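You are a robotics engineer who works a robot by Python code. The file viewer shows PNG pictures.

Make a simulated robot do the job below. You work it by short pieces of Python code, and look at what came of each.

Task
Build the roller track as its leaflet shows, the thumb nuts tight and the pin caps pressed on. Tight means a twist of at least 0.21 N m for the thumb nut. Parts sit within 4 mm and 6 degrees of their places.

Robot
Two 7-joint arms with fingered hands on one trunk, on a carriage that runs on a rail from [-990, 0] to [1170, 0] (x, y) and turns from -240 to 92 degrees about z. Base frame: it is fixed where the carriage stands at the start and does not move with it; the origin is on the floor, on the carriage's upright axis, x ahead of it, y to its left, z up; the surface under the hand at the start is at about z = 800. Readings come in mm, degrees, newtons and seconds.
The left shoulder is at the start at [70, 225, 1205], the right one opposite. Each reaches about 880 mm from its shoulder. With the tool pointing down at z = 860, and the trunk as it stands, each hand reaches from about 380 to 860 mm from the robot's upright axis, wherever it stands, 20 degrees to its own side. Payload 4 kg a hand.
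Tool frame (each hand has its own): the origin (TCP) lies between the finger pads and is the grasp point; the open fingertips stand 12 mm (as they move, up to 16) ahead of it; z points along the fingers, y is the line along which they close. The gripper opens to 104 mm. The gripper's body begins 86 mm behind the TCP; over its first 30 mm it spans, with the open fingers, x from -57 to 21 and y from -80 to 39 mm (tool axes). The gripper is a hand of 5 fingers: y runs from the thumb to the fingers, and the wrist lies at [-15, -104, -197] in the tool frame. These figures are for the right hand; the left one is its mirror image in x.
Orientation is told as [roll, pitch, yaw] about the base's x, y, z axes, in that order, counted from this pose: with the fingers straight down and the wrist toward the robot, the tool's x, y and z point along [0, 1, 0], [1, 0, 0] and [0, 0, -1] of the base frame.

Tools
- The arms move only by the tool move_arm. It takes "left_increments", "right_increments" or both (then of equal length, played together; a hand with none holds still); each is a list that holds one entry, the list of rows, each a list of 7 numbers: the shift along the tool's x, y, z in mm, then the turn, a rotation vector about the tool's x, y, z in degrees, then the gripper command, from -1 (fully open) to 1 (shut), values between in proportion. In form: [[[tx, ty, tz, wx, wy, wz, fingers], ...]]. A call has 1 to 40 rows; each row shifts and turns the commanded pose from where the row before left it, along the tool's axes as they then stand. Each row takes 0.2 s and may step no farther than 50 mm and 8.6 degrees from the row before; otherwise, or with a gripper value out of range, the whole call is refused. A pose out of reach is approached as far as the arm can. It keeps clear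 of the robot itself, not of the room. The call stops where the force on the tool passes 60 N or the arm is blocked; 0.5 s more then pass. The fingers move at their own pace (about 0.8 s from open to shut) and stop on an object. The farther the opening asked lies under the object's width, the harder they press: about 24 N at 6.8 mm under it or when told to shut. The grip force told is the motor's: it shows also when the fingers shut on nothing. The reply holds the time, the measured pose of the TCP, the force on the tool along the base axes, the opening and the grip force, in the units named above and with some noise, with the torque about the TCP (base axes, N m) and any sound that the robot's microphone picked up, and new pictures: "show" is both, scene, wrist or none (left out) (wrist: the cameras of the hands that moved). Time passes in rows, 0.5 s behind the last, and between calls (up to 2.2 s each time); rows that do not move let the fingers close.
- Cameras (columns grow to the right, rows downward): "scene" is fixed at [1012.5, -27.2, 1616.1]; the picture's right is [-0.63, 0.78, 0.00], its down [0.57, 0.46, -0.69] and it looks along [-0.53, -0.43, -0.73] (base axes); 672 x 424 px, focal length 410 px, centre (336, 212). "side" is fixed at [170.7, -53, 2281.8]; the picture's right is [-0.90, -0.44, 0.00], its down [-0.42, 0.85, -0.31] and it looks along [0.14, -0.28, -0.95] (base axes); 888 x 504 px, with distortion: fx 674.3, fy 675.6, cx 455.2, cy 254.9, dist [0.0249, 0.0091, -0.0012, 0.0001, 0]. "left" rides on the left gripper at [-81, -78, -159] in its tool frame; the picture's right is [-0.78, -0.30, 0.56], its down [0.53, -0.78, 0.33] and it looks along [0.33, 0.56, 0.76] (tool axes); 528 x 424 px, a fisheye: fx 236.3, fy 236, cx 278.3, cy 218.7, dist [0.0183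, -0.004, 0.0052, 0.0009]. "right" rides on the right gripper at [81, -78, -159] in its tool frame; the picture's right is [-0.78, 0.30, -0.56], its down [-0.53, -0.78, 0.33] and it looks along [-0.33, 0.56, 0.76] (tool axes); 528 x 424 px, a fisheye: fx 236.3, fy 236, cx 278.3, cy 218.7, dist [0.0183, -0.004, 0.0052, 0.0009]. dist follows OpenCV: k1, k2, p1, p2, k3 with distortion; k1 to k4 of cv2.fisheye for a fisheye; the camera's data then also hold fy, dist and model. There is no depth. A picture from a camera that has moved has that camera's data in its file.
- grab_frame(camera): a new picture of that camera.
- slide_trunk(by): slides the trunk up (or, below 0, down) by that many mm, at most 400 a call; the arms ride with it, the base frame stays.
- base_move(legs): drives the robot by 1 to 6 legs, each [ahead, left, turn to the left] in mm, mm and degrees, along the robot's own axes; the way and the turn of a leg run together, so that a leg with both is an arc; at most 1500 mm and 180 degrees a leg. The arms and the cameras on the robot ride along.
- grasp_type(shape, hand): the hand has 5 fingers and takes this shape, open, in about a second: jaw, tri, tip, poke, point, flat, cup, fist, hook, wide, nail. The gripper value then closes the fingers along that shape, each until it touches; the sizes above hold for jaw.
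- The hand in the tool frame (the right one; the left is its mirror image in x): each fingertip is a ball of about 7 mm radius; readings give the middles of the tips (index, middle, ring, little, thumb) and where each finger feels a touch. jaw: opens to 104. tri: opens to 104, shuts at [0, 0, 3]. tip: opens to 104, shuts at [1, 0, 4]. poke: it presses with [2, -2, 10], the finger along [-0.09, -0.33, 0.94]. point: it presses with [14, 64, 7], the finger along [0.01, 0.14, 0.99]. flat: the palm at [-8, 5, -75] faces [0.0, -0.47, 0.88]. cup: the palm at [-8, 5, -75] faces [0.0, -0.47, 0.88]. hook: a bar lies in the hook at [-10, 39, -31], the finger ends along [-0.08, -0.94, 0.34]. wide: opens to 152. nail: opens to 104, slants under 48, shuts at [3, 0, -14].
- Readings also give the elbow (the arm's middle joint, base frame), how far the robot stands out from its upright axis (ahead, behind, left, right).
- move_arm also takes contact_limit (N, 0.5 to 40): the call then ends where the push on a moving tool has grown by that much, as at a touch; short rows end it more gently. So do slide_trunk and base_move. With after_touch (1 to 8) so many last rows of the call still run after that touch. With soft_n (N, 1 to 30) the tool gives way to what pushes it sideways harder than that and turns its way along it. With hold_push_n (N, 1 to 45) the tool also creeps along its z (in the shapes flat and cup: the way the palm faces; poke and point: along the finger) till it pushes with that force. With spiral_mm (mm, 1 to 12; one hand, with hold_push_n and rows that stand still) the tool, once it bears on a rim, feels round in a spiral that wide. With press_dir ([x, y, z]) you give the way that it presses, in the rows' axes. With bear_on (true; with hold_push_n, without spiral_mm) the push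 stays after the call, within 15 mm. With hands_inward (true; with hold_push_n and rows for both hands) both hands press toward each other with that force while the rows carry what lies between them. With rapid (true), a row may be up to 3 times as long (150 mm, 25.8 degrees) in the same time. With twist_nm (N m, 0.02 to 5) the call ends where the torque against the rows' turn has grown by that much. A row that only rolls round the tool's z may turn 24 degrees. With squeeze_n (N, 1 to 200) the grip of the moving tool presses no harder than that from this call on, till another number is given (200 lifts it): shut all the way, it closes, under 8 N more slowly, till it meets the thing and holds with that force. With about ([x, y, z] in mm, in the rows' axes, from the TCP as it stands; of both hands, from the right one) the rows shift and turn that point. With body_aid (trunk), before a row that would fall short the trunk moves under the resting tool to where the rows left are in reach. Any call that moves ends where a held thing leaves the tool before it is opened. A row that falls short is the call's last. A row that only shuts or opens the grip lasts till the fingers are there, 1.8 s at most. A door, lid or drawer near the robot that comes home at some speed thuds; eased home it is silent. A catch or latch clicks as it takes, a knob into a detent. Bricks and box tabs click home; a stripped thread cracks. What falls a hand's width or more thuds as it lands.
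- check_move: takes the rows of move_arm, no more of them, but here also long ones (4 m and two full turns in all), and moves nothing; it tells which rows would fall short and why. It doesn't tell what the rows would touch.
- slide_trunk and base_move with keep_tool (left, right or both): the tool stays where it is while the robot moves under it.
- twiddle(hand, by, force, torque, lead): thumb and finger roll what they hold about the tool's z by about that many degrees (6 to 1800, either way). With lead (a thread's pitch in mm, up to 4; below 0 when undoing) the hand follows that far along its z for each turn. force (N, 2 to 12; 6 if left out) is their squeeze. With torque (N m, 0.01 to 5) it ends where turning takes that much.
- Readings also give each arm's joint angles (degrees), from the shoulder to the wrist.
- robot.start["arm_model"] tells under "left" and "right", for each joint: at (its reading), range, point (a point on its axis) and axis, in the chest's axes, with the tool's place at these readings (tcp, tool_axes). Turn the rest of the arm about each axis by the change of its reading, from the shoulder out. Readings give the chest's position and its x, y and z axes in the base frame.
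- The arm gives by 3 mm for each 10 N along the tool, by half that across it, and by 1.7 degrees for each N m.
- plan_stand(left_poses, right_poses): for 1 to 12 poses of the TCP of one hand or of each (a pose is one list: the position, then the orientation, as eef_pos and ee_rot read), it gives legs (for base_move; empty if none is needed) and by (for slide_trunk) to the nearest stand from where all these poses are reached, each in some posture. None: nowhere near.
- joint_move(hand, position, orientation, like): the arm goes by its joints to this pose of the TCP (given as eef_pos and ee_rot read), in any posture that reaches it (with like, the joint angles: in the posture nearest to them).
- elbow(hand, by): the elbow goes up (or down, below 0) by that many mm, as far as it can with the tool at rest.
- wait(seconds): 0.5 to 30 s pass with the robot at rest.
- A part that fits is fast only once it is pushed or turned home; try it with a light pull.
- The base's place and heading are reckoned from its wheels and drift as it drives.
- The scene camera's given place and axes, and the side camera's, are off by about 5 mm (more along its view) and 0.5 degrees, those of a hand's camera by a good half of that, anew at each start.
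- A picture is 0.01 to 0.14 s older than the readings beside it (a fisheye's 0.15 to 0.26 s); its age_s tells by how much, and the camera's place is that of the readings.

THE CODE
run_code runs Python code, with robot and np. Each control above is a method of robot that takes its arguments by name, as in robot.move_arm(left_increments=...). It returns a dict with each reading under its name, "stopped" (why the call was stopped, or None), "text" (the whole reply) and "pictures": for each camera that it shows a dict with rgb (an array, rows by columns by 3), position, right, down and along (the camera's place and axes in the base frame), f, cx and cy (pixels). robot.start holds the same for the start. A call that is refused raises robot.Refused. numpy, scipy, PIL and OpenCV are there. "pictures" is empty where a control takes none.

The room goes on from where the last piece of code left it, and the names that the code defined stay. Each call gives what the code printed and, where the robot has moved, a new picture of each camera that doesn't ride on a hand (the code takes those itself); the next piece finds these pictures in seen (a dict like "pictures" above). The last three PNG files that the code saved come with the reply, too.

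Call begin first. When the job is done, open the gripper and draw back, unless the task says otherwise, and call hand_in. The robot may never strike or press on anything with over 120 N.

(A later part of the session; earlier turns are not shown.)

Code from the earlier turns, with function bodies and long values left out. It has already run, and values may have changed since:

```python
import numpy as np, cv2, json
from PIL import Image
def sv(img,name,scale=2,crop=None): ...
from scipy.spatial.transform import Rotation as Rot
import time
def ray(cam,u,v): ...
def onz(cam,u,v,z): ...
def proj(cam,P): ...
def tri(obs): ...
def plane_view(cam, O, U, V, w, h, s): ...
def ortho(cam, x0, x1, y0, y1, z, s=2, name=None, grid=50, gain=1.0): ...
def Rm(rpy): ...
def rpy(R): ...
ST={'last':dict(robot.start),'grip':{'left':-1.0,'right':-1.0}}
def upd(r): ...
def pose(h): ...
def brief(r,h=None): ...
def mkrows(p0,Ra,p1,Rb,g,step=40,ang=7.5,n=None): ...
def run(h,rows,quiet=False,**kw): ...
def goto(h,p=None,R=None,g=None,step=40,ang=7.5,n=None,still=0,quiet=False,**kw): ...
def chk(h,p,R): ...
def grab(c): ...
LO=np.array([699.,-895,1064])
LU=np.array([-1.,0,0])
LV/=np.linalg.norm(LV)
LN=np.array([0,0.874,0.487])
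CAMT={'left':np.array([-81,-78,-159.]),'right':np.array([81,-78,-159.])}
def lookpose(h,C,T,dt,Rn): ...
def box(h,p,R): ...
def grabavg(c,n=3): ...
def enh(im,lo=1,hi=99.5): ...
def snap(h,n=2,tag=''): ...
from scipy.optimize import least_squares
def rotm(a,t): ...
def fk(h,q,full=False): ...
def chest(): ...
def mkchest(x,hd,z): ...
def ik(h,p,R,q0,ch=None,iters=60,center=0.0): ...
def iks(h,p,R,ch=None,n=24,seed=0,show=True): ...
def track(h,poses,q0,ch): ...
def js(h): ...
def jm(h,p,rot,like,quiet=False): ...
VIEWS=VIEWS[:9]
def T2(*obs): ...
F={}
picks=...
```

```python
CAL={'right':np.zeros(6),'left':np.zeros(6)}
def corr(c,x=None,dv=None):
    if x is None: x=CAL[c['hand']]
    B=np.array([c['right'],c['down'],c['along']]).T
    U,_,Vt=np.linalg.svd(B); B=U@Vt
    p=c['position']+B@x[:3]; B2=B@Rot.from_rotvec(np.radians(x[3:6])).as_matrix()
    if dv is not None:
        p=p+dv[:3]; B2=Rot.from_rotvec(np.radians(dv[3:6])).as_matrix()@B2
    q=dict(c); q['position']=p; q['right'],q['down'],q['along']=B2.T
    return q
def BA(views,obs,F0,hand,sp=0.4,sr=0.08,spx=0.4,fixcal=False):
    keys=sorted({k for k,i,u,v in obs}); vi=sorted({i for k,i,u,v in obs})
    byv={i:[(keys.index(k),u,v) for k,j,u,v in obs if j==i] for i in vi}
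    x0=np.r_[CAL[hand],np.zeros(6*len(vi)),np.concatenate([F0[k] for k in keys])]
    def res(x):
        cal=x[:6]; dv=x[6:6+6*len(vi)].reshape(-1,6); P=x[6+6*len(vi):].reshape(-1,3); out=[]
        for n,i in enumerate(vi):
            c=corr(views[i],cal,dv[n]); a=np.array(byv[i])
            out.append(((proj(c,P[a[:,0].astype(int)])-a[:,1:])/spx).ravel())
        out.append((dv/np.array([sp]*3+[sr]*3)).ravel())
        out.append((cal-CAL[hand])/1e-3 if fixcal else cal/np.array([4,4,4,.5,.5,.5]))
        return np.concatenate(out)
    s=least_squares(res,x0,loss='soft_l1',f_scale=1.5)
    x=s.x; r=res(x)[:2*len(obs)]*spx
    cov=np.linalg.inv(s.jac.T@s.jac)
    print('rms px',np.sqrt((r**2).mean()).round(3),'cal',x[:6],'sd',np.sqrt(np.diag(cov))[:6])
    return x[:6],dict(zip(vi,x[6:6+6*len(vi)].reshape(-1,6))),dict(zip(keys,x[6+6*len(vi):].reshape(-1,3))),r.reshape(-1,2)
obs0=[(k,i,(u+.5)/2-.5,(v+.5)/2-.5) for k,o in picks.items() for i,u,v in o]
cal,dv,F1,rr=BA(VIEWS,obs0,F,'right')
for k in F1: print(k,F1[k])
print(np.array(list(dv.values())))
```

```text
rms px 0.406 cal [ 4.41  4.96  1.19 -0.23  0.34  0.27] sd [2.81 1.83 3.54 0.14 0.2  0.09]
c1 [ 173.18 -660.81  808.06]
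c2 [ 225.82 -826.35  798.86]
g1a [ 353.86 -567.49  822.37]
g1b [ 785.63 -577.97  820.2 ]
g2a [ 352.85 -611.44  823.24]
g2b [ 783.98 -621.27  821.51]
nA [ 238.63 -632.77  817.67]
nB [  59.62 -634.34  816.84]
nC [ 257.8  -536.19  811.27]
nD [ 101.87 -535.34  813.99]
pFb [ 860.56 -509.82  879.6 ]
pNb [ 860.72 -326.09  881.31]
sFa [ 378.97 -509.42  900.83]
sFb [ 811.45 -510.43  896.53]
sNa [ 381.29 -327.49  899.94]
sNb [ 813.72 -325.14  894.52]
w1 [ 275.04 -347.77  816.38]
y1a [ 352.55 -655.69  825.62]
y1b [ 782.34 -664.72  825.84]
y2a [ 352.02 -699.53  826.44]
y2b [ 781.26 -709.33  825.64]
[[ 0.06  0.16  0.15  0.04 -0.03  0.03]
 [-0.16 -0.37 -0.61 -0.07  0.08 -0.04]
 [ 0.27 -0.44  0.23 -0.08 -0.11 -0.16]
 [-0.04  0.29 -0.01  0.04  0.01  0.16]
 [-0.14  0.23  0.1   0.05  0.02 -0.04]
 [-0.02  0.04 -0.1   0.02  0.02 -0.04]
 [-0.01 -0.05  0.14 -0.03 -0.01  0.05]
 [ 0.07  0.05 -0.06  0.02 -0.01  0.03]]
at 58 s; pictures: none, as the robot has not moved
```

```python
def qnow(h): return np.array(ST['last'][h+'_joint angles'],float)
def reach_ok(h,p,R):
    p0,Ra=pose(h); rows=mkrows(p0,Ra,p,R,ST['grip'][h])
    if len(rows)>40: rows=mkrows(p0,Ra,p,R,ST['grip'][h],n=40)
    t=robot.check_move(**{h+'_increments':[rows]})['text']
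    return t.startswith('every row is in reach'),t
seq=[((330,-560,1100),[0,0,-60]),((330,-560,1100),[0,0,-95]),((300,-560,1100),[0,0,-125]),((300,-560,1120),[20,0,-95]),((300,-540,1110),[-20,0,-60]),
     ((280,-560,1130),[0,20,-50]),((300,-540,1110),[0,-22,-40]),((280,-540,1100),[0,0,-10]),((280,-520,1100),[0,0,30]),((260,-520,1130),[18,0,10])]
for C,e in seq:
    R=Rm(e); p=np.array(C)-R@CAMT['right']; b=box('right',p,R)
    if b[:,2].min()<925: p[2]+=925-b[:,2].min(); b=box('right',p,R)
    ok,t=reach_ok('right',p,R)
    print(e,p,'leaflet clr',((b-LO)@LN).min().round(),ok)
    if not ok: print(t); continue
    goto('right',p,R,still=2,quiet=True); js('right'); snap('right')
print(len(VIEWS))
def sheet(ims,cols,name):
    h=max(i.shape[0] for i in ims); w=max(i.shape[1] for i in ims); rows=(len(ims)+cols-1)//cols
    S=np.zeros((rows*h,cols*w,3),np.uint8)
    for n,i in enumerate(ims): S[n//cols*h:n//cols*h+i.shape[0],n%cols*w:n%cols*w+i.shape[1]]=i
    Image.fromarray(S).save(name)
sheet([v['rgb'] for v in VIEWS[14:]],4,'a.png')
```

```text
[0, 0, -60] [ 298.85 -668.05  941.  ] leaflet clr 52.0 True
right q [60.1, 64.5, -64.5, 100.3, 62.5, -56.1, 25.7] elbow [-5.1, -370.6, 1135.4]
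[0, 0, -95] [ 242.51 -630.64  941.  ] leaflet clr 100.0 True
right q [57.9, 70.9, -64.7, 113.8, 44.2, -74.1, 69.4] elbow [-26.3, -342.7, 1147.3]
[0, 0, -125] [ 188.91 -577.43  941.  ] leaflet clr 147.0 True
right q [54.2, 74.5, -63.3, 122.1, 41.4, -93.8, 98.2] elbow [-39.1, -328.3, 1154.4]
[20, 0, -95] [ 271.55 -635.81  955.17] leaflet clr 98.0 True
right q [52.0, 75.3, -59.8, 112.8, 52.5, -54.5, 74.1] elbow [-44.5, -319.9, 1154.3]
[-20, 0, -60] [ 225.99 -672.8   988.29] leaflet clr 80.0 True
right q [65.4, 71.1, -66.0, 108.1, 50.4, -65.8, 23.1] elbow [-28.6, -347.6, 1164.6]
[0, 20, -50] [ 230.11 -626.56  960.65] leaflet clr 90.0 True
right q [68.3, 66.7, -66.3, 94.1, 80.9, -77.3, 3.6] elbow [-11.0, -366.3, 1158.3]
[0, -22, -40] [ 348.96 -686.82  991.8 ] leaflet clr 76.0 True
right q [55.7, 66.4, -59.1, 99.3, 81.0, -32.2, -4.6] elbow [-9.9, -356.4, 1131.4]
[0, 0, -10] [ 342.75 -633.31  941.  ] leaflet clr 102.0 True
right q [63.3, 58.8, -64.0, 89.3, 99.3, -63.0, -39.9] elbow [25.7, -392.4, 1129.4]
[0, 0, 30] [ 388.05 -551.15  941.  ] leaflet clr 162.0 True
right q [64.0, 51.5, -64.5, 91.0, 108.5, -80.0, -68.5] elbow [57.1, -413.2, 1118.9]
[18, 0, 10] [ 341.66 -533.93  953.75] leaflet clr 193.0 True
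right q [62.8, 57.4, -64.1, 90.6, 114.8, -82.1, -47.7] elbow [32.8, -392.0, 1127.4]
24
at 75 s; pictures: scene, side
```

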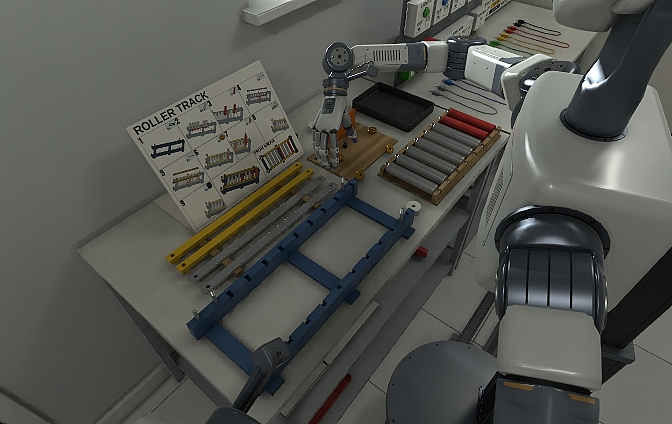

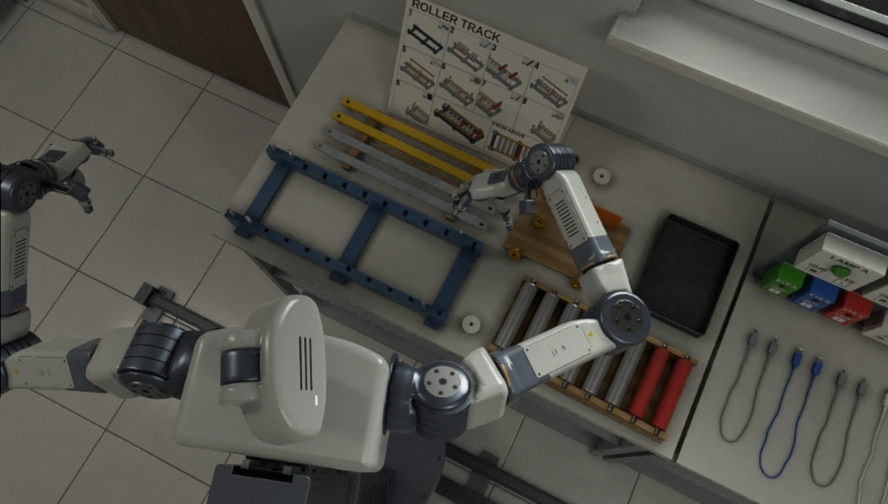

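```python
CAL['right']=cal.copy()
poly=np.array([(545,400),(600,362),(660,335),(710,338),(790,395),(900,490),(940,488),(1056,505),(1056,848),(825,848),(760,760),(755,695),(700,650),(680,590),(600,635),(540,665),(480,678),(460,650),(490,605),(545,570),(570,515),(620,470),(600,450),(550,425)])/2
MASK={}
m=np.zeros((424,528),np.uint8); cv2.circle(m,(278,219),262,1,-1); cv2.fillPoly(m,[poly.astype(np.int32)],0); m[:2]=0;m[-2:]=0;m[:,:2]=0;m[:,-2:]=0
MASK['right']=cv2.erode(m,np.ones((3,3),np.uint8))
def patch(c,P,U,V,half,s,mask=None):
    n=int(half*s); g=np.arange(-n,n+1)/s; uu,vv=np.meshgrid(g,g)
    Q=np.array(P)+uu[...,None]*np.array(U)+vv[...,None]*np.array(V); q=proj(c,Q).astype(np.float32)
    im=cv2.remap(c['rgb'].astype(np.float32),q[...,0],q[...,1],cv2.INTER_CUBIC)
    ok=True
    if mask is not None: ok=cv2.remap(mask,q[...,0],q[...,1],cv2.INTER_NEAREST).min()>0
    return im,uu,vv,ok
def darkhole(c,P,r=5.0,mask=None,chan=None):
    P=np.array(P,float)
    for it in range(4):
        im,uu,vv,ok=patch(c,P,[1,0,0],[0,1,0],r+4,4,mask)
        if not ok: return None
        g=im.mean(2) if chan is None else im[...,chan]; rr=np.hypot(uu,vv)
        bg=np.median(g[(rr>r+1.5)&(rr<r+4)]); lo=np.percentile(g[rr<r],30)
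        if bg-lo<12: return None
        w=np.clip((bg-g)/(bg-lo)*1.6-0.3,0,1)*(rr<r+2.5)
        P=P+np.array([(w*uu).sum(),(w*vv).sum(),0])/w.sum()
    return P,np.sqrt(w.sum()/16/np.pi)
def collect(views,F1,hand,keys,leaf=True):
    obs=[]; F0=dict(F1)
    for i,v in enumerate(views):
        if v['hand']!=hand: continue
        c=corr(v)
        for k in keys:
            d=c['position']-F1[k]
            if np.linalg.norm(d)>480 or d[2]/np.linalg.norm(d)<0.55: continue
            o=darkhole(c,F1[k],5 if k[0] in 'gy' else 4.5,MASK[hand])
            if o is None or np.linalg.norm(o[0]-F1[k])>6 or not 2.5<o[1]<6.5: continue
            obs.append((k,i,*proj(c,o[0])))
    if leaf:
        for n,(a,b) in enumerate([(35,22),(150,20),(205,20),(14,42),(112,42),(208,42),(305,42),(14,128),(112,128),(208,128),(305,128),(195,128),(95,212),(275,210),(330,210),(272,236),(392,236),(392,282),(272,282),(128,250),(238,270),(345,262),(235,80),(262,170),(290,42),(395,128)]):
            k='L%d'%n; P=F1.get(k,LO+a*LU+b*LV); cand=[]
            for i,v in enumerate(views):
                if v['hand']!=hand: continue
                c=corr(v); d=c['position']-P; D=np.linalg.norm(d)
                if D>520 or d@LN/D<0.5: continue
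                im,uu,vv,ok=patch(c,P,LU,LV,22,2,MASK[hand])
                if ok: cand.append((D/(d@LN/D),i,c,im))
            if len(cand)<3: continue
            cand.sort(key=lambda x:x[0]); ref=cv2.GaussianBlur(cand[0][3],(0,0),1.0)[14:-14,14:-14]; got=[]
            for _,i,c,im in cand:
                sc=cv2.matchTemplate(im,ref,cv2.TM_CCOEFF_NORMED); y,x=np.unravel_index(sc.argmax(),sc.shape)
                if sc.max()<0.85 or min(x,y)<1 or max(x,y)>=sc.shape[0]-1: continue
                dx=(sc[y,x-1]-sc[y,x+1])/(2*(sc[y,x-1]-2*sc[y,x]+sc[y,x+1])); dy=(sc[y-1,x]-sc[y+1,x])/(2*(sc[y-1,x]-2*sc[y,x]+sc[y+1,x]))
                got.append((k,i,*proj(c,P+LU*(x+dx-14)/2+LV*(y+dy-14)/2)))
            if len(got)>=3: obs+=got; F0[k]=P
    cnt={}
    for o in obs: cnt[o[0]]=cnt.get(o[0],0)+1
    return [o for o in obs if cnt[o[0]]>=2],F0
HK=['g1a','g2a','y1a','y2a','g1b','g2b','y1b','y2b','w1','nA','nB']
for it in range(2):
    t0=time.time()
    obs,F0=collect(VIEWS,F1,'right',HK); print(len(obs))
    cal,dv,F2,rr=BA(VIEWS,obs,F0,'right',spx=0.25); CAL['right']=cal.copy(); F1.update(F2); print(time.time()-t0)
for k in HK: print(k,F1[k],sum(o[0]==k for o in obs))
for i in dv: print(i,dv[i],sum(o[1]==i for o in obs))
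```

```text
228
rms px 0.148 cal [ 3.96  4.05 -2.09 -0.24  0.48  0.28] sd [0.51 0.43 0.69 0.07 0.07 0.06]
18.982422590255737
233
rms px 0.118 cal [ 3.58  4.22 -2.16 -0.2   0.53  0.26] sd [0.5  0.43 0.68 0.07 0.06 0.06]
19.38508129119873
g1a [ 354.61 -565.61  824.24] 14
g2a [ 353.49 -609.39  824.65] 11
y1a [ 352.83 -653.31  828.84] 13
y2a [ 351.79 -697.12  829.12] 13
g1b [ 784.24 -575.08  824.89] 2
g2b [ 782.68 -618.34  825.59] 2
y1b [ 781.87 -662.82  828.74] 3
y2b [ 780.75 -706.3   829.15] 2
w1 [ 275.25 -345.8   817.67] 6
nA [ 238.37 -630.3   821.17] 11
nB [  59.56 -631.25  821.62] 6
0 [-0.13  0.4  -0.12  0.12  0.01 -0.02] 17
1 [-0.14  0.14 -0.03 -0.05  0.07  0.02] 20
2 [ 0.24 -0.54  0.11 -0.13 -0.08 -0.1 ] 2
4 [ 0.13  0.25 -0.36  0.14 -0.01  0.03] 2
5 [ 0.13  0.52  0.06  0.12 -0.03 -0.02] 2
6 [ 0.92 -0.55 -0.27  0.01 -0.09  0.01] 10
7 [-0.01 -0.11  0.15 -0.07  0.   -0.  ] 2
8 [-0.12 -0.06  0.08 -0.03  0.02 -0.03] 3
9 [-0.14  0.17 -0.26  0.18  0.03 -0.04] 1
11 [-0.    0.13 -0.13  0.06  0.01  0.  ] 2
12 [-0.04 -0.04 -0.01 -0.01  0.01 -0.01] 3
13 [-0.09  0.38  0.19  0.04 -0.05 -0.07] 14
14 [ 0.61 -0.3   0.24 -0.12 -0.03  0.06] 20
15 [-0.52 -0.14 -0.18 -0.01  0.12  0.22] 16
16 [ 0.27  0.04  0.37 -0.01  0.07  0.52] 11
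17 [-0.04  1.51  0.45  0.    0.03  0.04] 23
18 [-0.33  0.21 -0.41  0.28 -0.05 -0.2 ] 23
19 [ 0.1  -0.66 -0.82  0.07  0.03 -0.03] 20
20 [ 0.14 -0.13  0.43 -0.13 -0.07 -0.01] 17
21 [ 0.59 -0.7  -0.1  -0.06 -0.01  0.06] 11
22 [-0.51 -0.02  0.25 -0.08  0.04  0.03] 9
23 [-1.15 -0.04  0.14 -0.04  0.06 -0.18] 5
at 75 s; pictures: none, as the robot has not moved
```

```python
DV=dv
def cv(i): return corr(VIEWS[i],None,DV.get(i))
ims=[ortho(cv(i),330,900,-540,-300,857,3,None,50,1.8) for i in (8,10)]
sheet(ims,1,'a.png')
ims=[ortho(cv(i),330,900,-540,-300,857,3,None,50,1.8) for i in (11,13)]
sheet(ims,1,'b.png')
def overlay(c,pts,name=None,scale=3,crop=None,col=(0,255,0),gain=1.3,circles=[]):
    im=np.clip(cv2.resize(c['rgb'],None,fx=scale,fy=scale,interpolation=cv2.INTER_CUBIC).astype(float)*gain,0,255).astype(np.uint8)
    for P in pts:
        P=np.array(P,float)
        q=(proj(c,P)+.5)*scale-.5
        if P.ndim==1: cv2.drawMarker(im,tuple(int(round(a)) for a in q),col,cv2.MARKER_CROSS,9,1)
        else: cv2.polylines(im,[np.round(q*16).astype(np.int32)],False,col,1,cv2.LINE_AA,4)
    if crop: im=im[int(crop[1]*scale):int(crop[3]*scale),int(crop[0]*scale):int(crop[2]*scale)]
    if name: Image.fromarray(im).save(name)
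    return im
def circ(P,r,n=(0,0,1)):
    n=np.array(n,float); n/=np.linalg.norm(n); a=np.cross(n,[1,0.01,0.02]); a/=np.linalg.norm(a); b=np.cross(n,a); t=np.linspace(0,2*np.pi,40)
    return np.array(P)+r*(np.cos(t)[:,None]*a+np.sin(t)[:,None]*b)
def tipc(c,h='right'):
    p,R=c['tcp'],c['R']; out=[]
    for t in ST['last'][h+'_fingertips']:
        P=p+R@np.array(t[:3],float); out.append(circ(P,7,P-c['position']))
    return out
c=corr(VIEWS[11]); _=overlay(c,tipc(c),'c.png',6,(210,160,360,360))
```

```text
at 75 s; pictures: a.png, b.png, c.png
```

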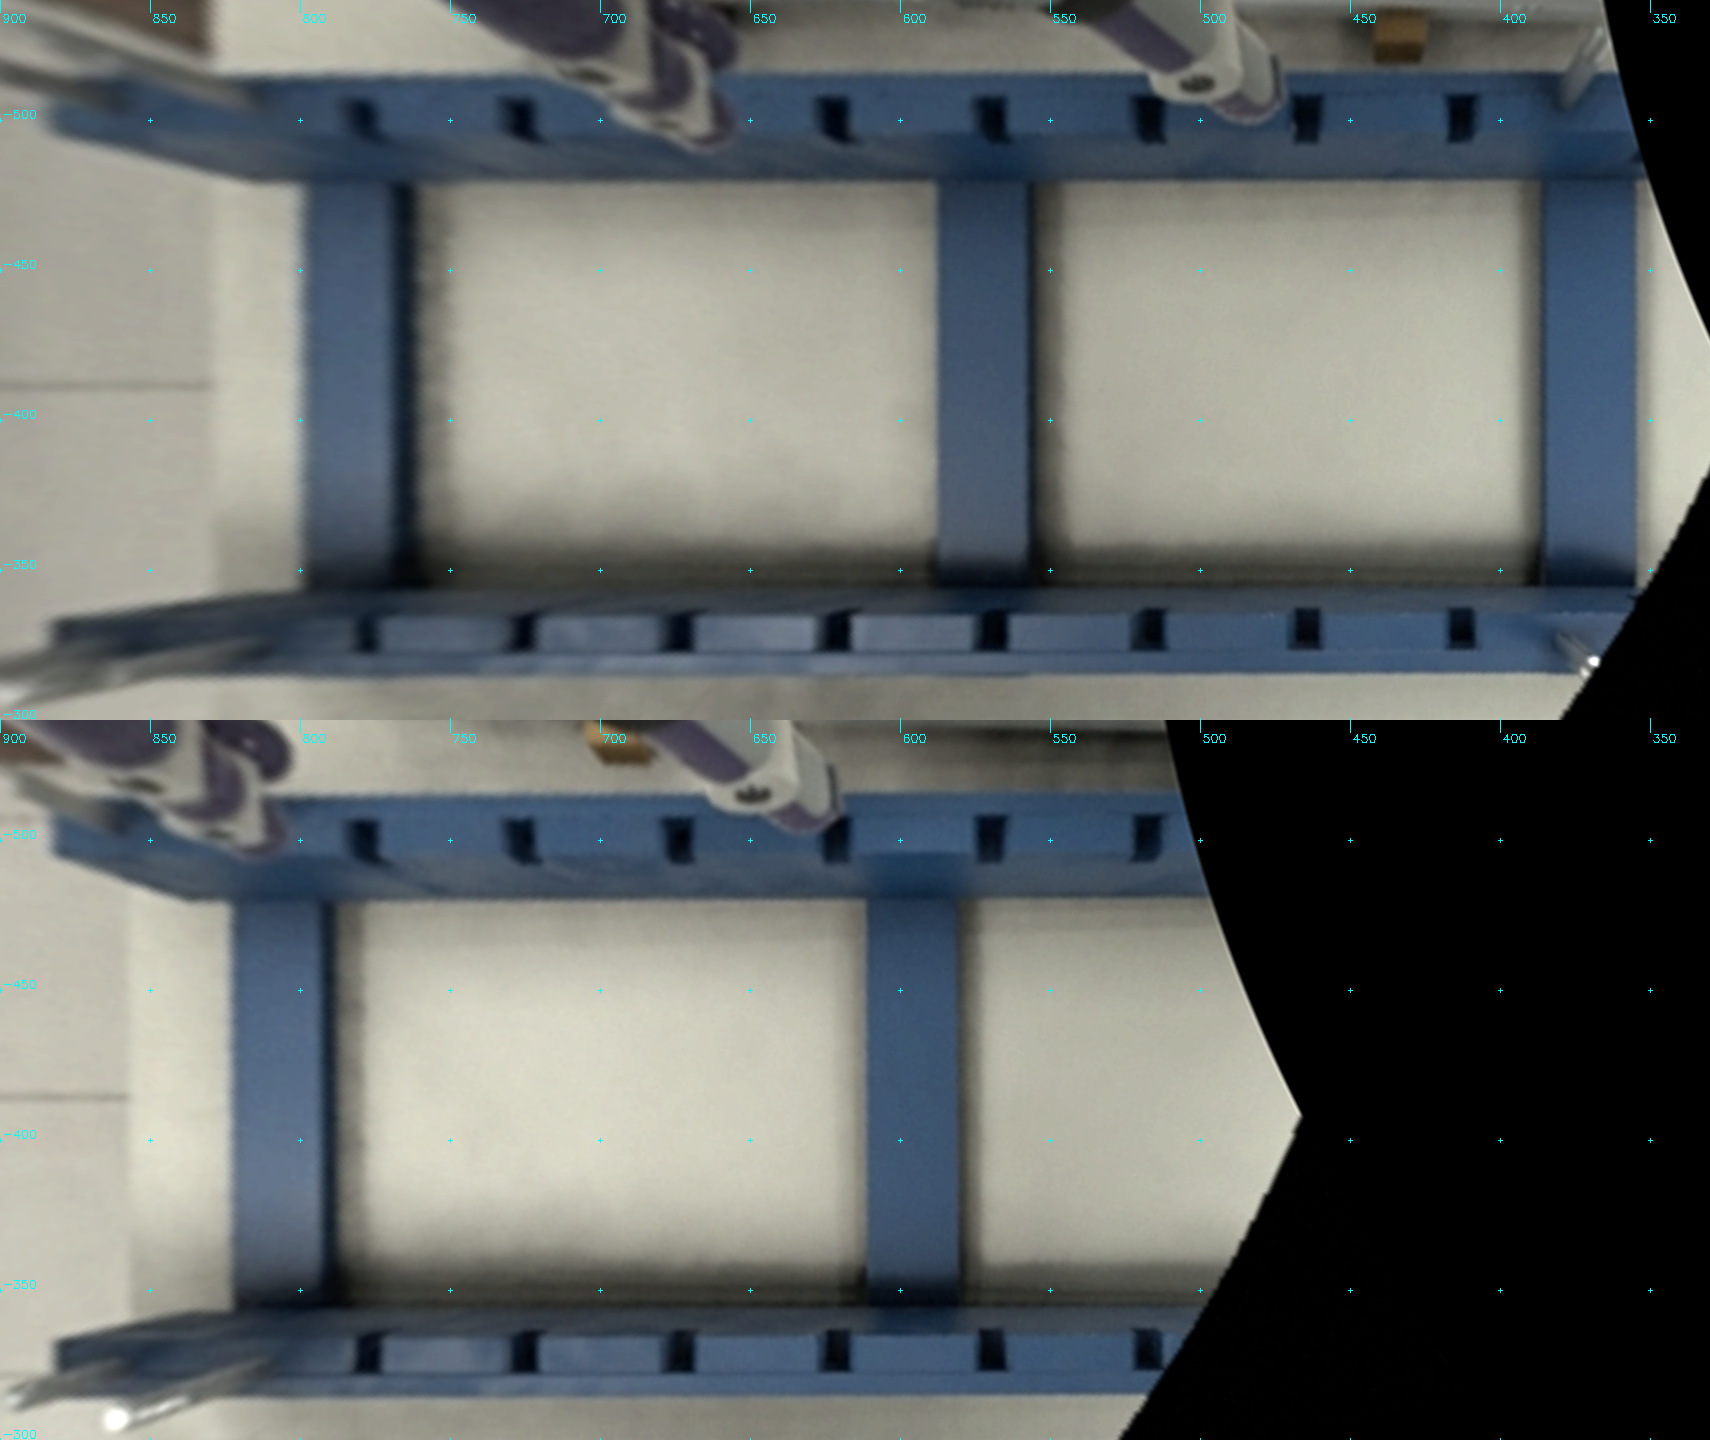

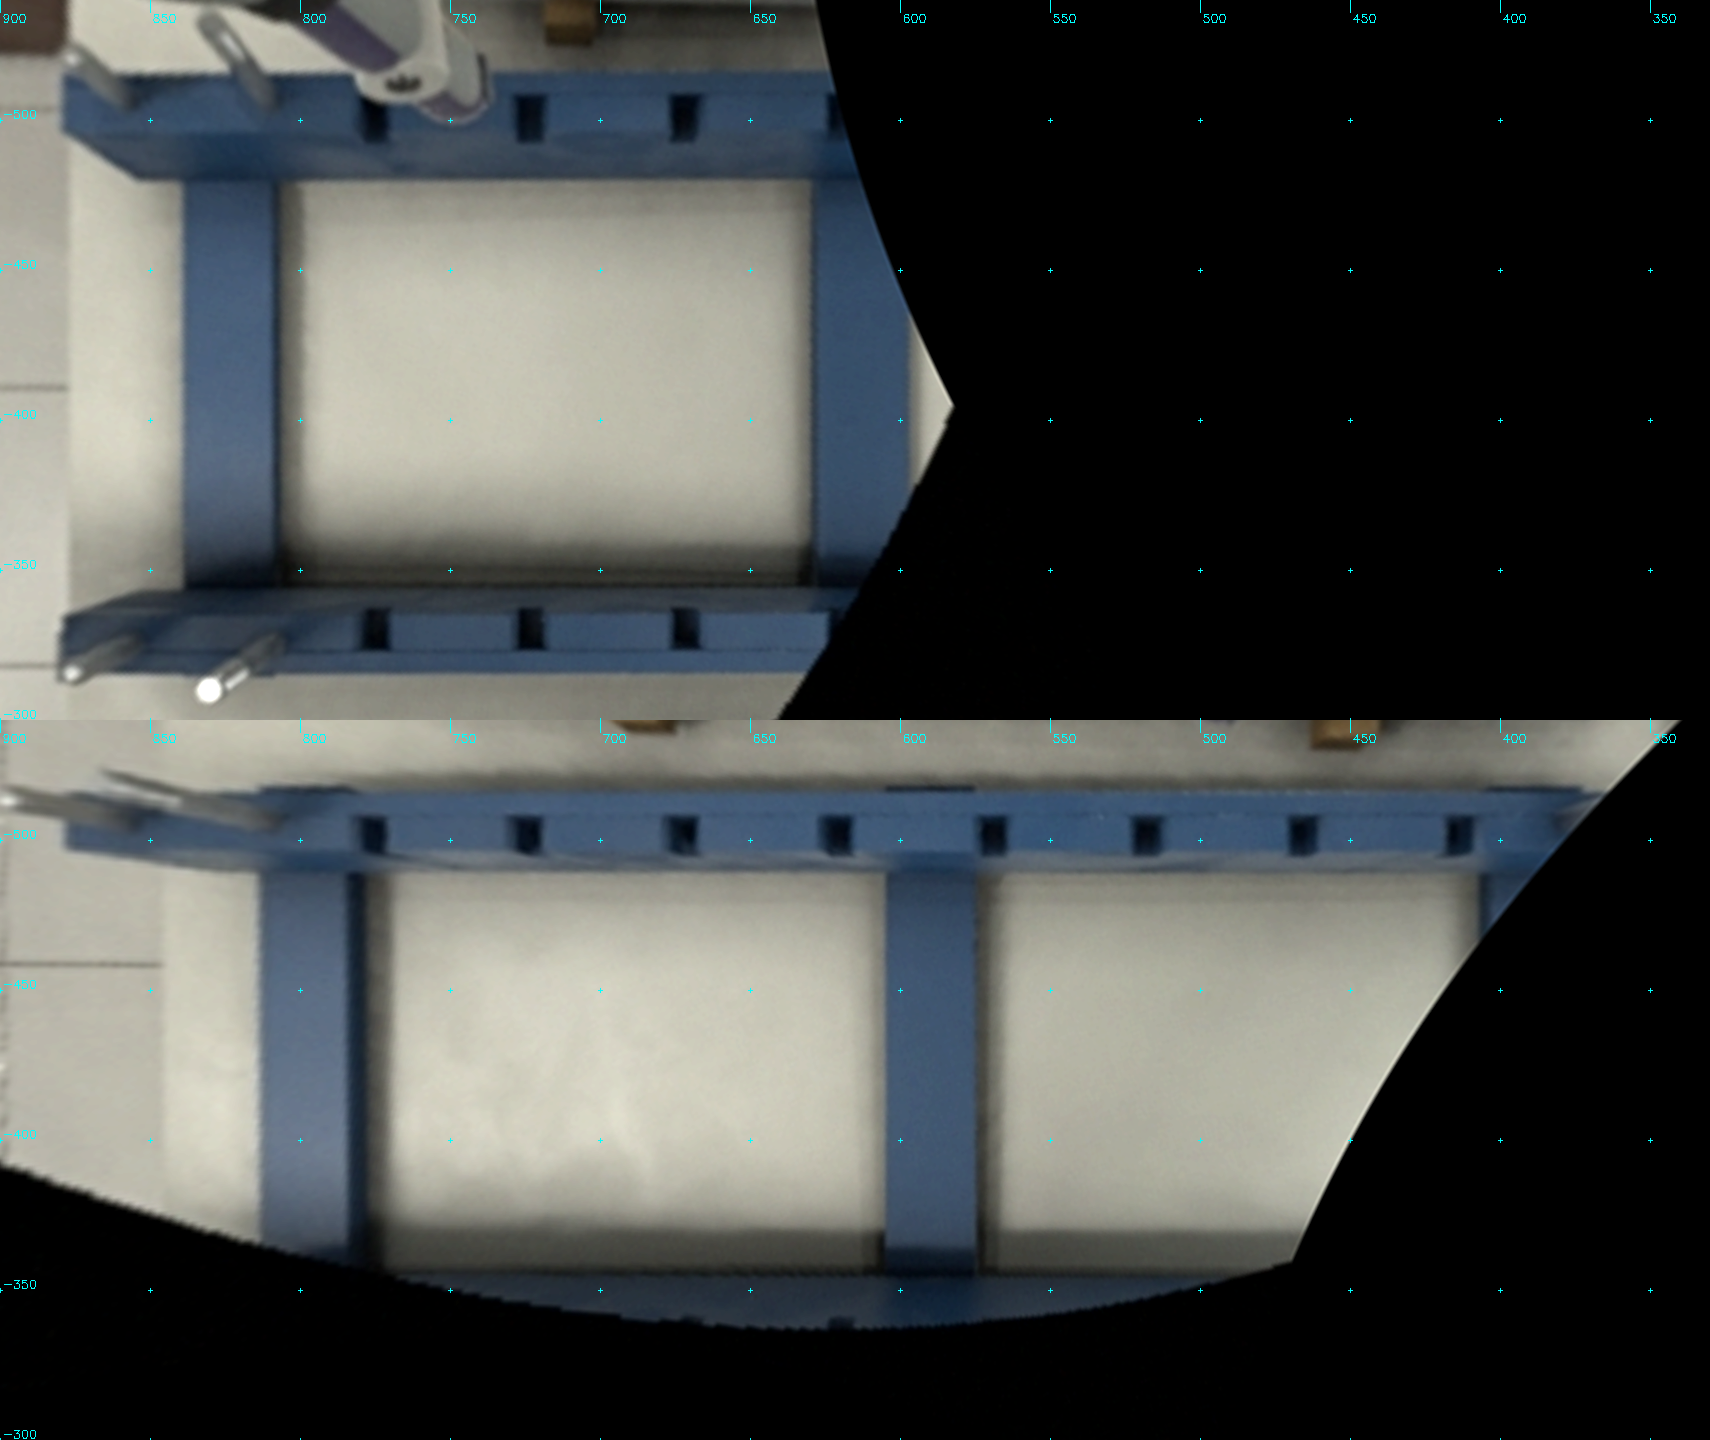

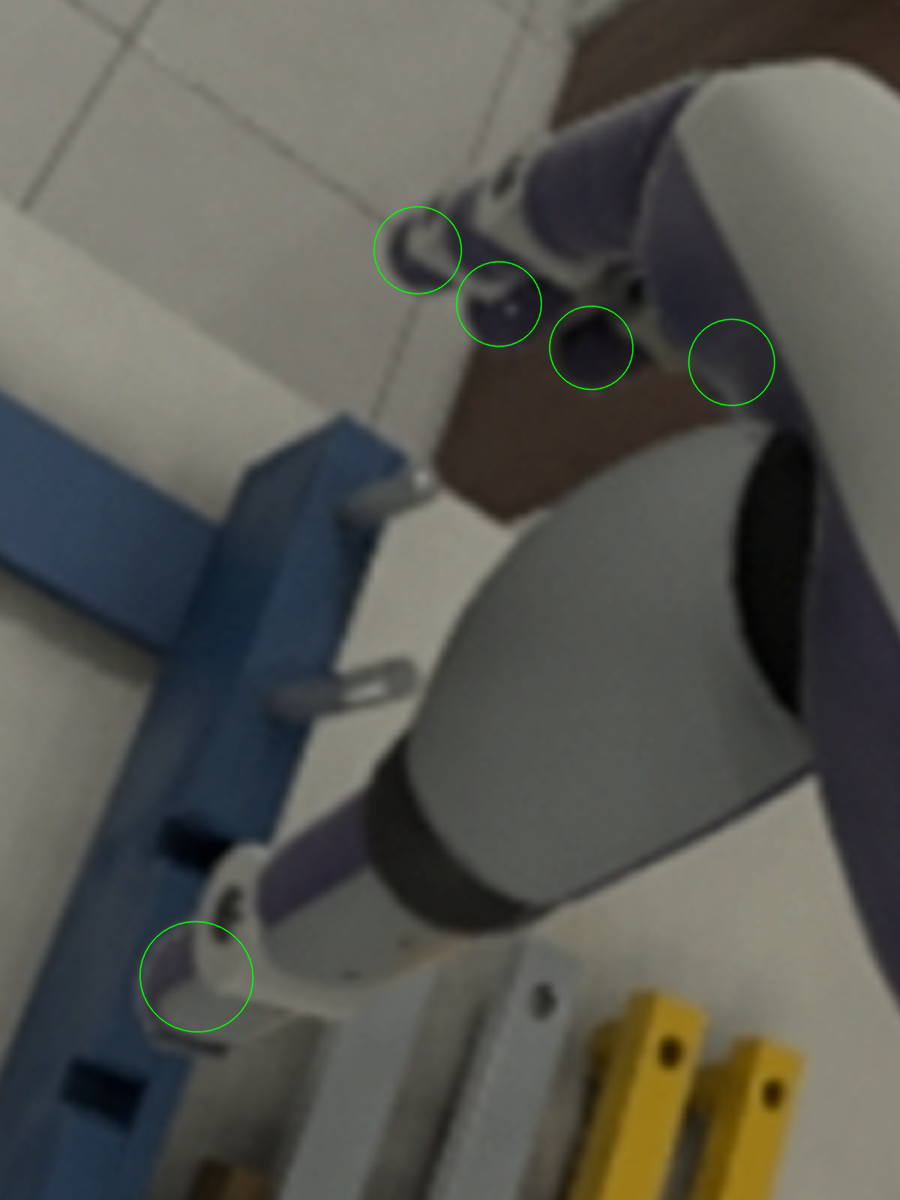

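```python
ims=[ortho(cv(i),-220,240,-530,-290,830,3.5,None,50,1.5) for i in (3,4)]
sheet(ims,1,'a.png')
ims=[ortho(cv(i),0,300,-530,-290,830,3.5,None,50,1.5) for i in (2,5,21,22)]
sheet(ims,2,'b.png')
```

```text
at 75 s; pictures: a.png
```

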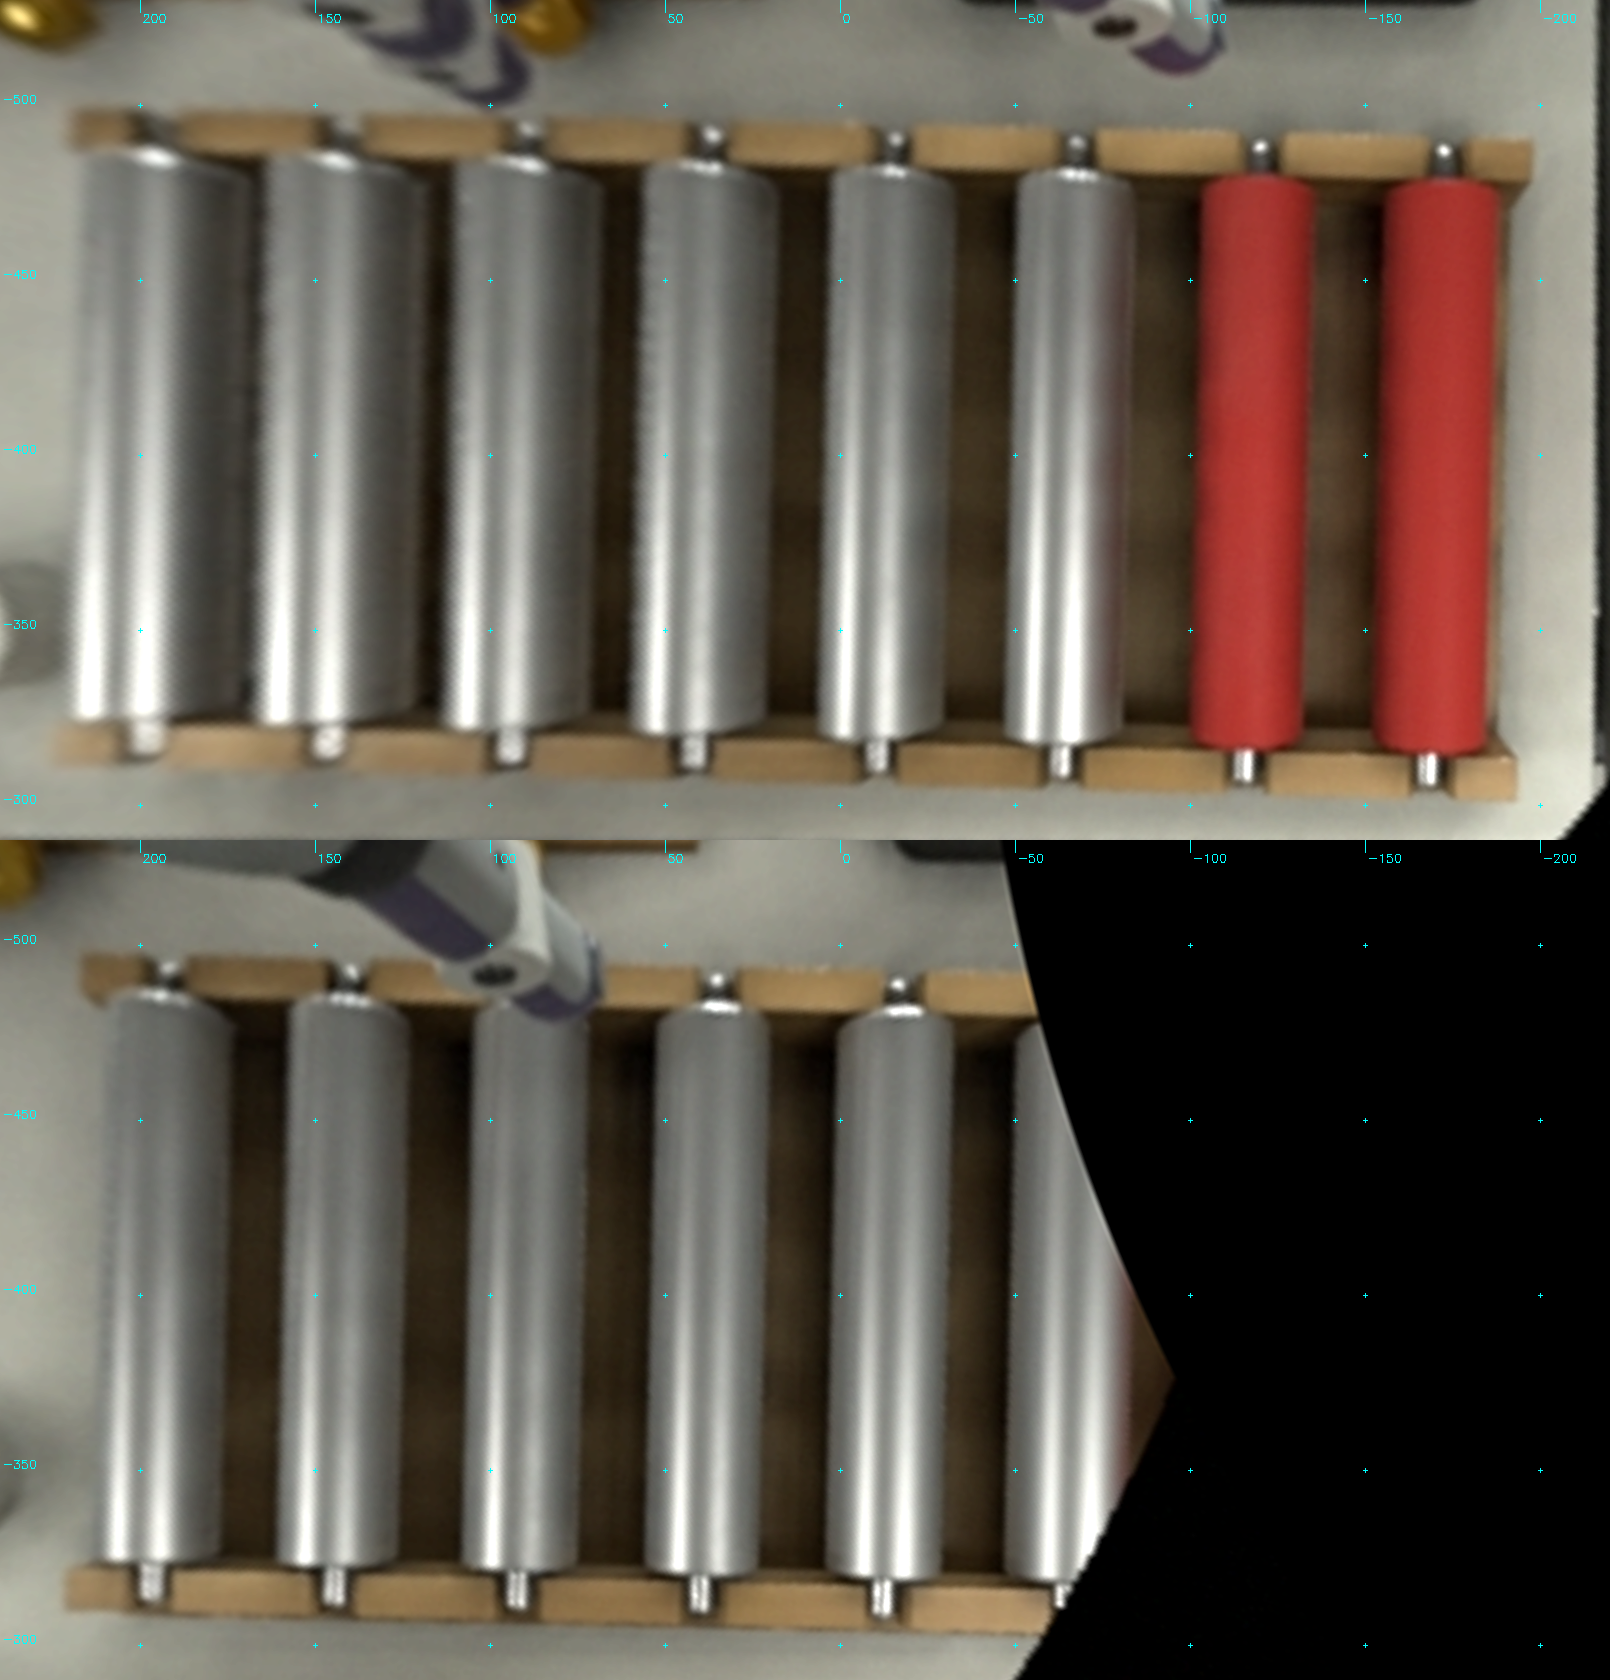

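```python
def gw(w): return float(np.clip(1-w/52,-1,1))
def meas(h,n=3):
    ps=[];Rs=[];Fs=[];Ts=[]
    for i in range(n):
        upd(robot.wait(seconds=0.5)); p,R=pose(h); ps.append(p); Rs.append(R); Fs.append(ST['last'][h+'_force']); Ts.append(ST['last'][h+'_ft_torque'])
    p=np.mean(ps,0); R=Rot.from_matrix(np.array(Rs)).mean().as_matrix()
    ST['last'][h+'_eef_pos']=list(p); ST['last'][h+'_ee_rot']=list(rpy(R))
    return p,R,np.mean(Fs,0),np.mean(Ts,0),np.std(ps,0)
RACK=[np.array([x,y,829.]) for x,y in zip((193.6,141.7,89.8,37.8,-14.2,-66.2,-118.2,-170.3),(-404.5,-403.5,-402.5,-401.5,-400.3,-399.2,-398.1,-397.1))]
ok,t=reach_ok('right',[193.6,-404,930],Rm([0,0,-1.4])); print(t)
goto('right',[193.6,-404,930],[0,0,-1.4],g=gw(38),still=3); js('right')
print(ST['last']['right_fingertips'])
for i in range(6):
    r=upd(robot.wait(seconds=0.5)); brief(r,'right')
c=grab('right'); sv(c['rgb'],'a.png',2)
```

```text
every row is in reach
right fingertips at the last pose, as now bent (base frame): [[250.0, -399.0, 926.0], [251.0, -416.0, 925.0], [251.0, -433.0, 929.0], [248.0, -448.0, 948.0], [133.0, -402.0, 927.0]]
right t 76.4 p [191.7, -402.8, 931.4] r [-0.3, -0.3, -1.3] F [-0.4, -0.1, 0.0] T [-0.02, -0.01, -0.02] w 38.6 g 0.2
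right q [49.9, 106.1, -74.6, 127.6, 122.5, -44.3, -69.5] elbow [-93.5, -186.8, 1264.9]
[[5.5, 26.1, 4.1], [-11.2, 25.8, 4.3], [-27.3, 26.9, 0.4], [-41.3, 28.7, -12.2], [0.7, -27.1, 1.7]]
right t 76.9 p [191.8, -403.2, 931.3] r [-0.2, -0.3, -1.3] F [0.3, -0.2, 0.1] T [0.01, 0.01, -0.01] w 38.8 g 0.2
right t 77.4 p [191.9, -403.3, 931.3] r [-0.2, -0.3, -1.3] F [0.1, 0.4, -0.1] T [-0.01, 0.0, 0.01] w 38.8 g 0.1
right t 77.9 p [191.9, -403.3, 931.2] r [-0.2, -0.3, -1.3] F [0.2, 0.3, -0.4] T [0.01, 0.0, 0.02] w 38.8 g 0.1
right t 78.5 p [191.6, -403.2, 931.1] r [-0.2, -0.3, -1.3] F [-0.1, -0.2, -0.4] T [0.03, -0.04, -0.02] w 38.8 g 0.0
right t 79.0 p [191.6, -403.2, 931.1] r [-0.2, -0.3, -1.3] F [-0.1, -0.5, 0.0] T [-0.01, -0.04, -0.02] w 38.8 g 0.1
right t 79.5 p [191.6, -403.2, 931.1] r [-0.2, -0.3, -1.3] F [0.0, -0.2, -0.2] T [0.05, 0.04, 0.01] w 38.8 g 0.1
at 79 s; pictures: scene, side, a.png
```

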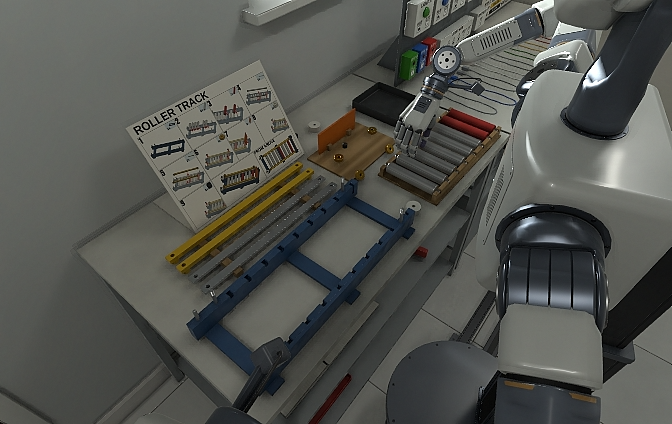

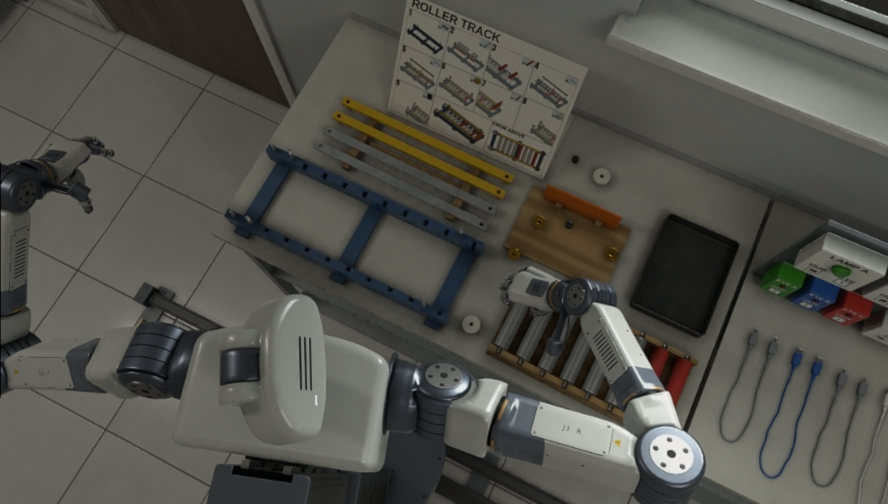

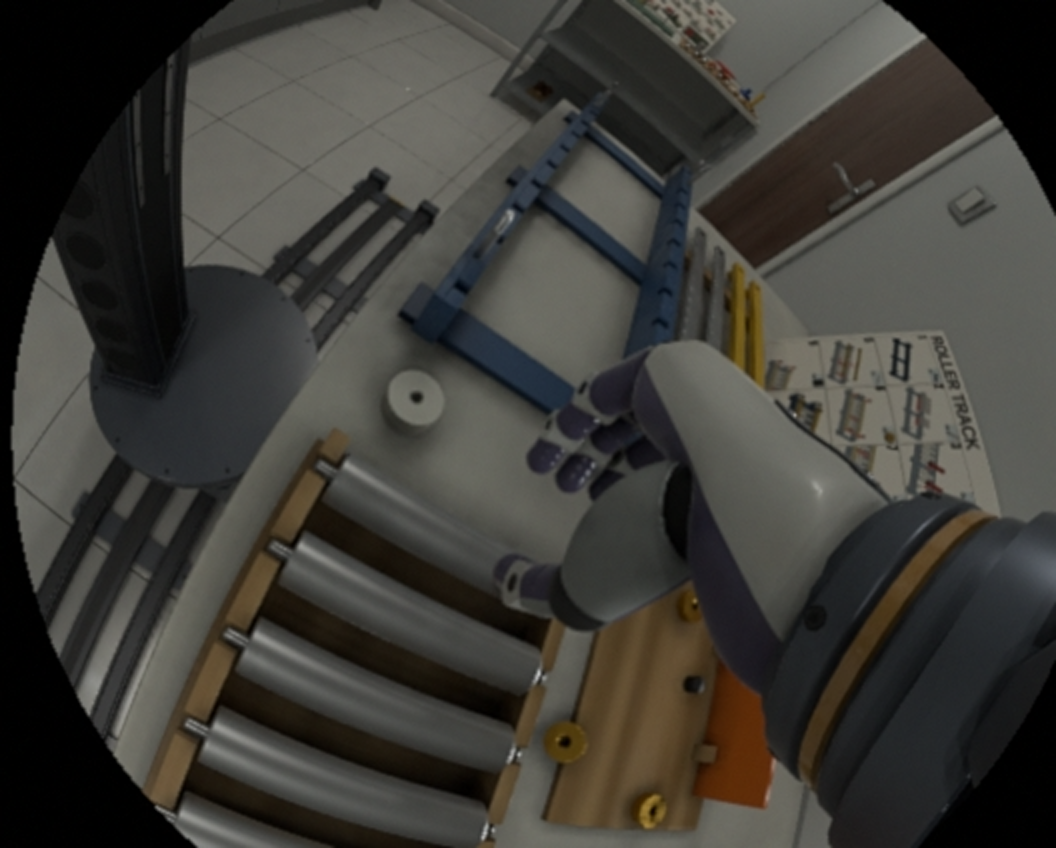

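```python
def perr(h,p,R):
    p0,Ra=pose(h); return np.array(p)-p0,np.degrees(Rot.from_matrix(R@Ra.T).as_rotvec())
def fine(h,p,R,g=None,tol=0.4,atol=0.15,it=4,quiet=False,**kw):
    R=np.array(R,float)
    if R.shape==(3,): R=Rm(R)
    r=None
    for i in range(it):
        e,a=perr(h,p,R)
        if np.linalg.norm(e)<tol and np.linalg.norm(a)<atol and (g is None or g==ST['grip'][h]): break
        r=goto(h,p,R,g=g,still=1,quiet=True,**kw)
        if r.get('stopped'): print('STOPPED',r['stopped']); break
    e,a=perr(h,p,R)
    if not quiet: print('fine',h,i,'err',e,a,'F',ST['last'][h+'_force'])
    return r
def rel(h,d,g=None,step=10,still=0,quiet=False,**kw):
    p0,Ra=pose(h)
    return goto(h,p0+np.array(d,float),Ra,g=g,step=step,still=still,quiet=quiet,**kw)
Rr=Rm([0,0,-1.4])
fine('right',RACK[0]+[0.5,1,35],Rr)
r=rel('right',[0,0,-33],step=4,contact_limit=4); print(r['text'])
c=grab('right'); sv(c['rgb'],'a.png',2)
```

```text
fine right 3 err [0.3 0.4 0. ] [-0.1 -0.1 -0.1] F [1.0, -0.2, -1.0]
right t 84.6 p [195.9, -404.1, 831.2] r [0.1, 0.1, -1.3] F [0.9, -0.8, 1.0] T [-0.04, 0.01, -0.01] w 38.2 g 0.0
time_s: 84.6
left_eef_pos: [1023.6, -228.9, 1079.9]
left_ee_rot: [0.0, -0.1, -71.9]
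left_force: [-0.6, -0.3, -0.2]
left_ft_torque: [0.01, 0.02, 0.01]
left_width: 103.8
left_grasp_force: 0.1
left_shape: jaw
left_fingertips: [[-6.1, 58.5, 3.2], [11.3, 59.1, 4.1], [26.8, 60.1, 0.3], [42.9, 57.1, -18.6], [0.5, -59.3, 1.6]]
left_joint angles: [-17.7, 66.6, 51.2, 118.4, 75.7, -91.2, 9.3]
left_elbow: [958.5, 126.7, 1085.7]
right_eef_pos: [195.9, -404.1, 831.2]
right_ee_rot: [0.1, 0.1, -1.3]
right_force: [0.9, -0.8, 1.0]
right_ft_torque: [-0.04, 0.01, -0.01]
right_width: 38.2
right_grasp_force: 0.0
right_shape: jaw
right_fingertips: [[5.5, 26.1, 4.1], [-11.2, 25.8, 4.3], [-27.3, 26.9, 0.4], [-41.3, 28.7, -12.2], [0.1, -25.4, 2.3]]
right_touch: [-, -, -, -, [-0.6, -38.7, -8.0]]
right_joint angles: [41.9, 96.6, -80.9, 120.9, 117.4, -33.1, -73.9]
right_elbow: [-90.0, -234.5, 1219.9]
right joints allow a turn about the tool's z of: [20.0, -170.0]
trunk travel left (down, up): [-700.0, 240.0]
robot x, y, heading: [429.6, -0.5, -71.9]
stands out: [479.0, 631.0, 953.0, 1596.0]
chest position: [429.2, -0.2, 1202.9]
chest axes: [[0.312, -0.9501, 0.0], [0.9501, 0.312, -0.0002], [0.0002, 0.0, 1.0]]
at 85 s; pictures: scene, side, a.png
```

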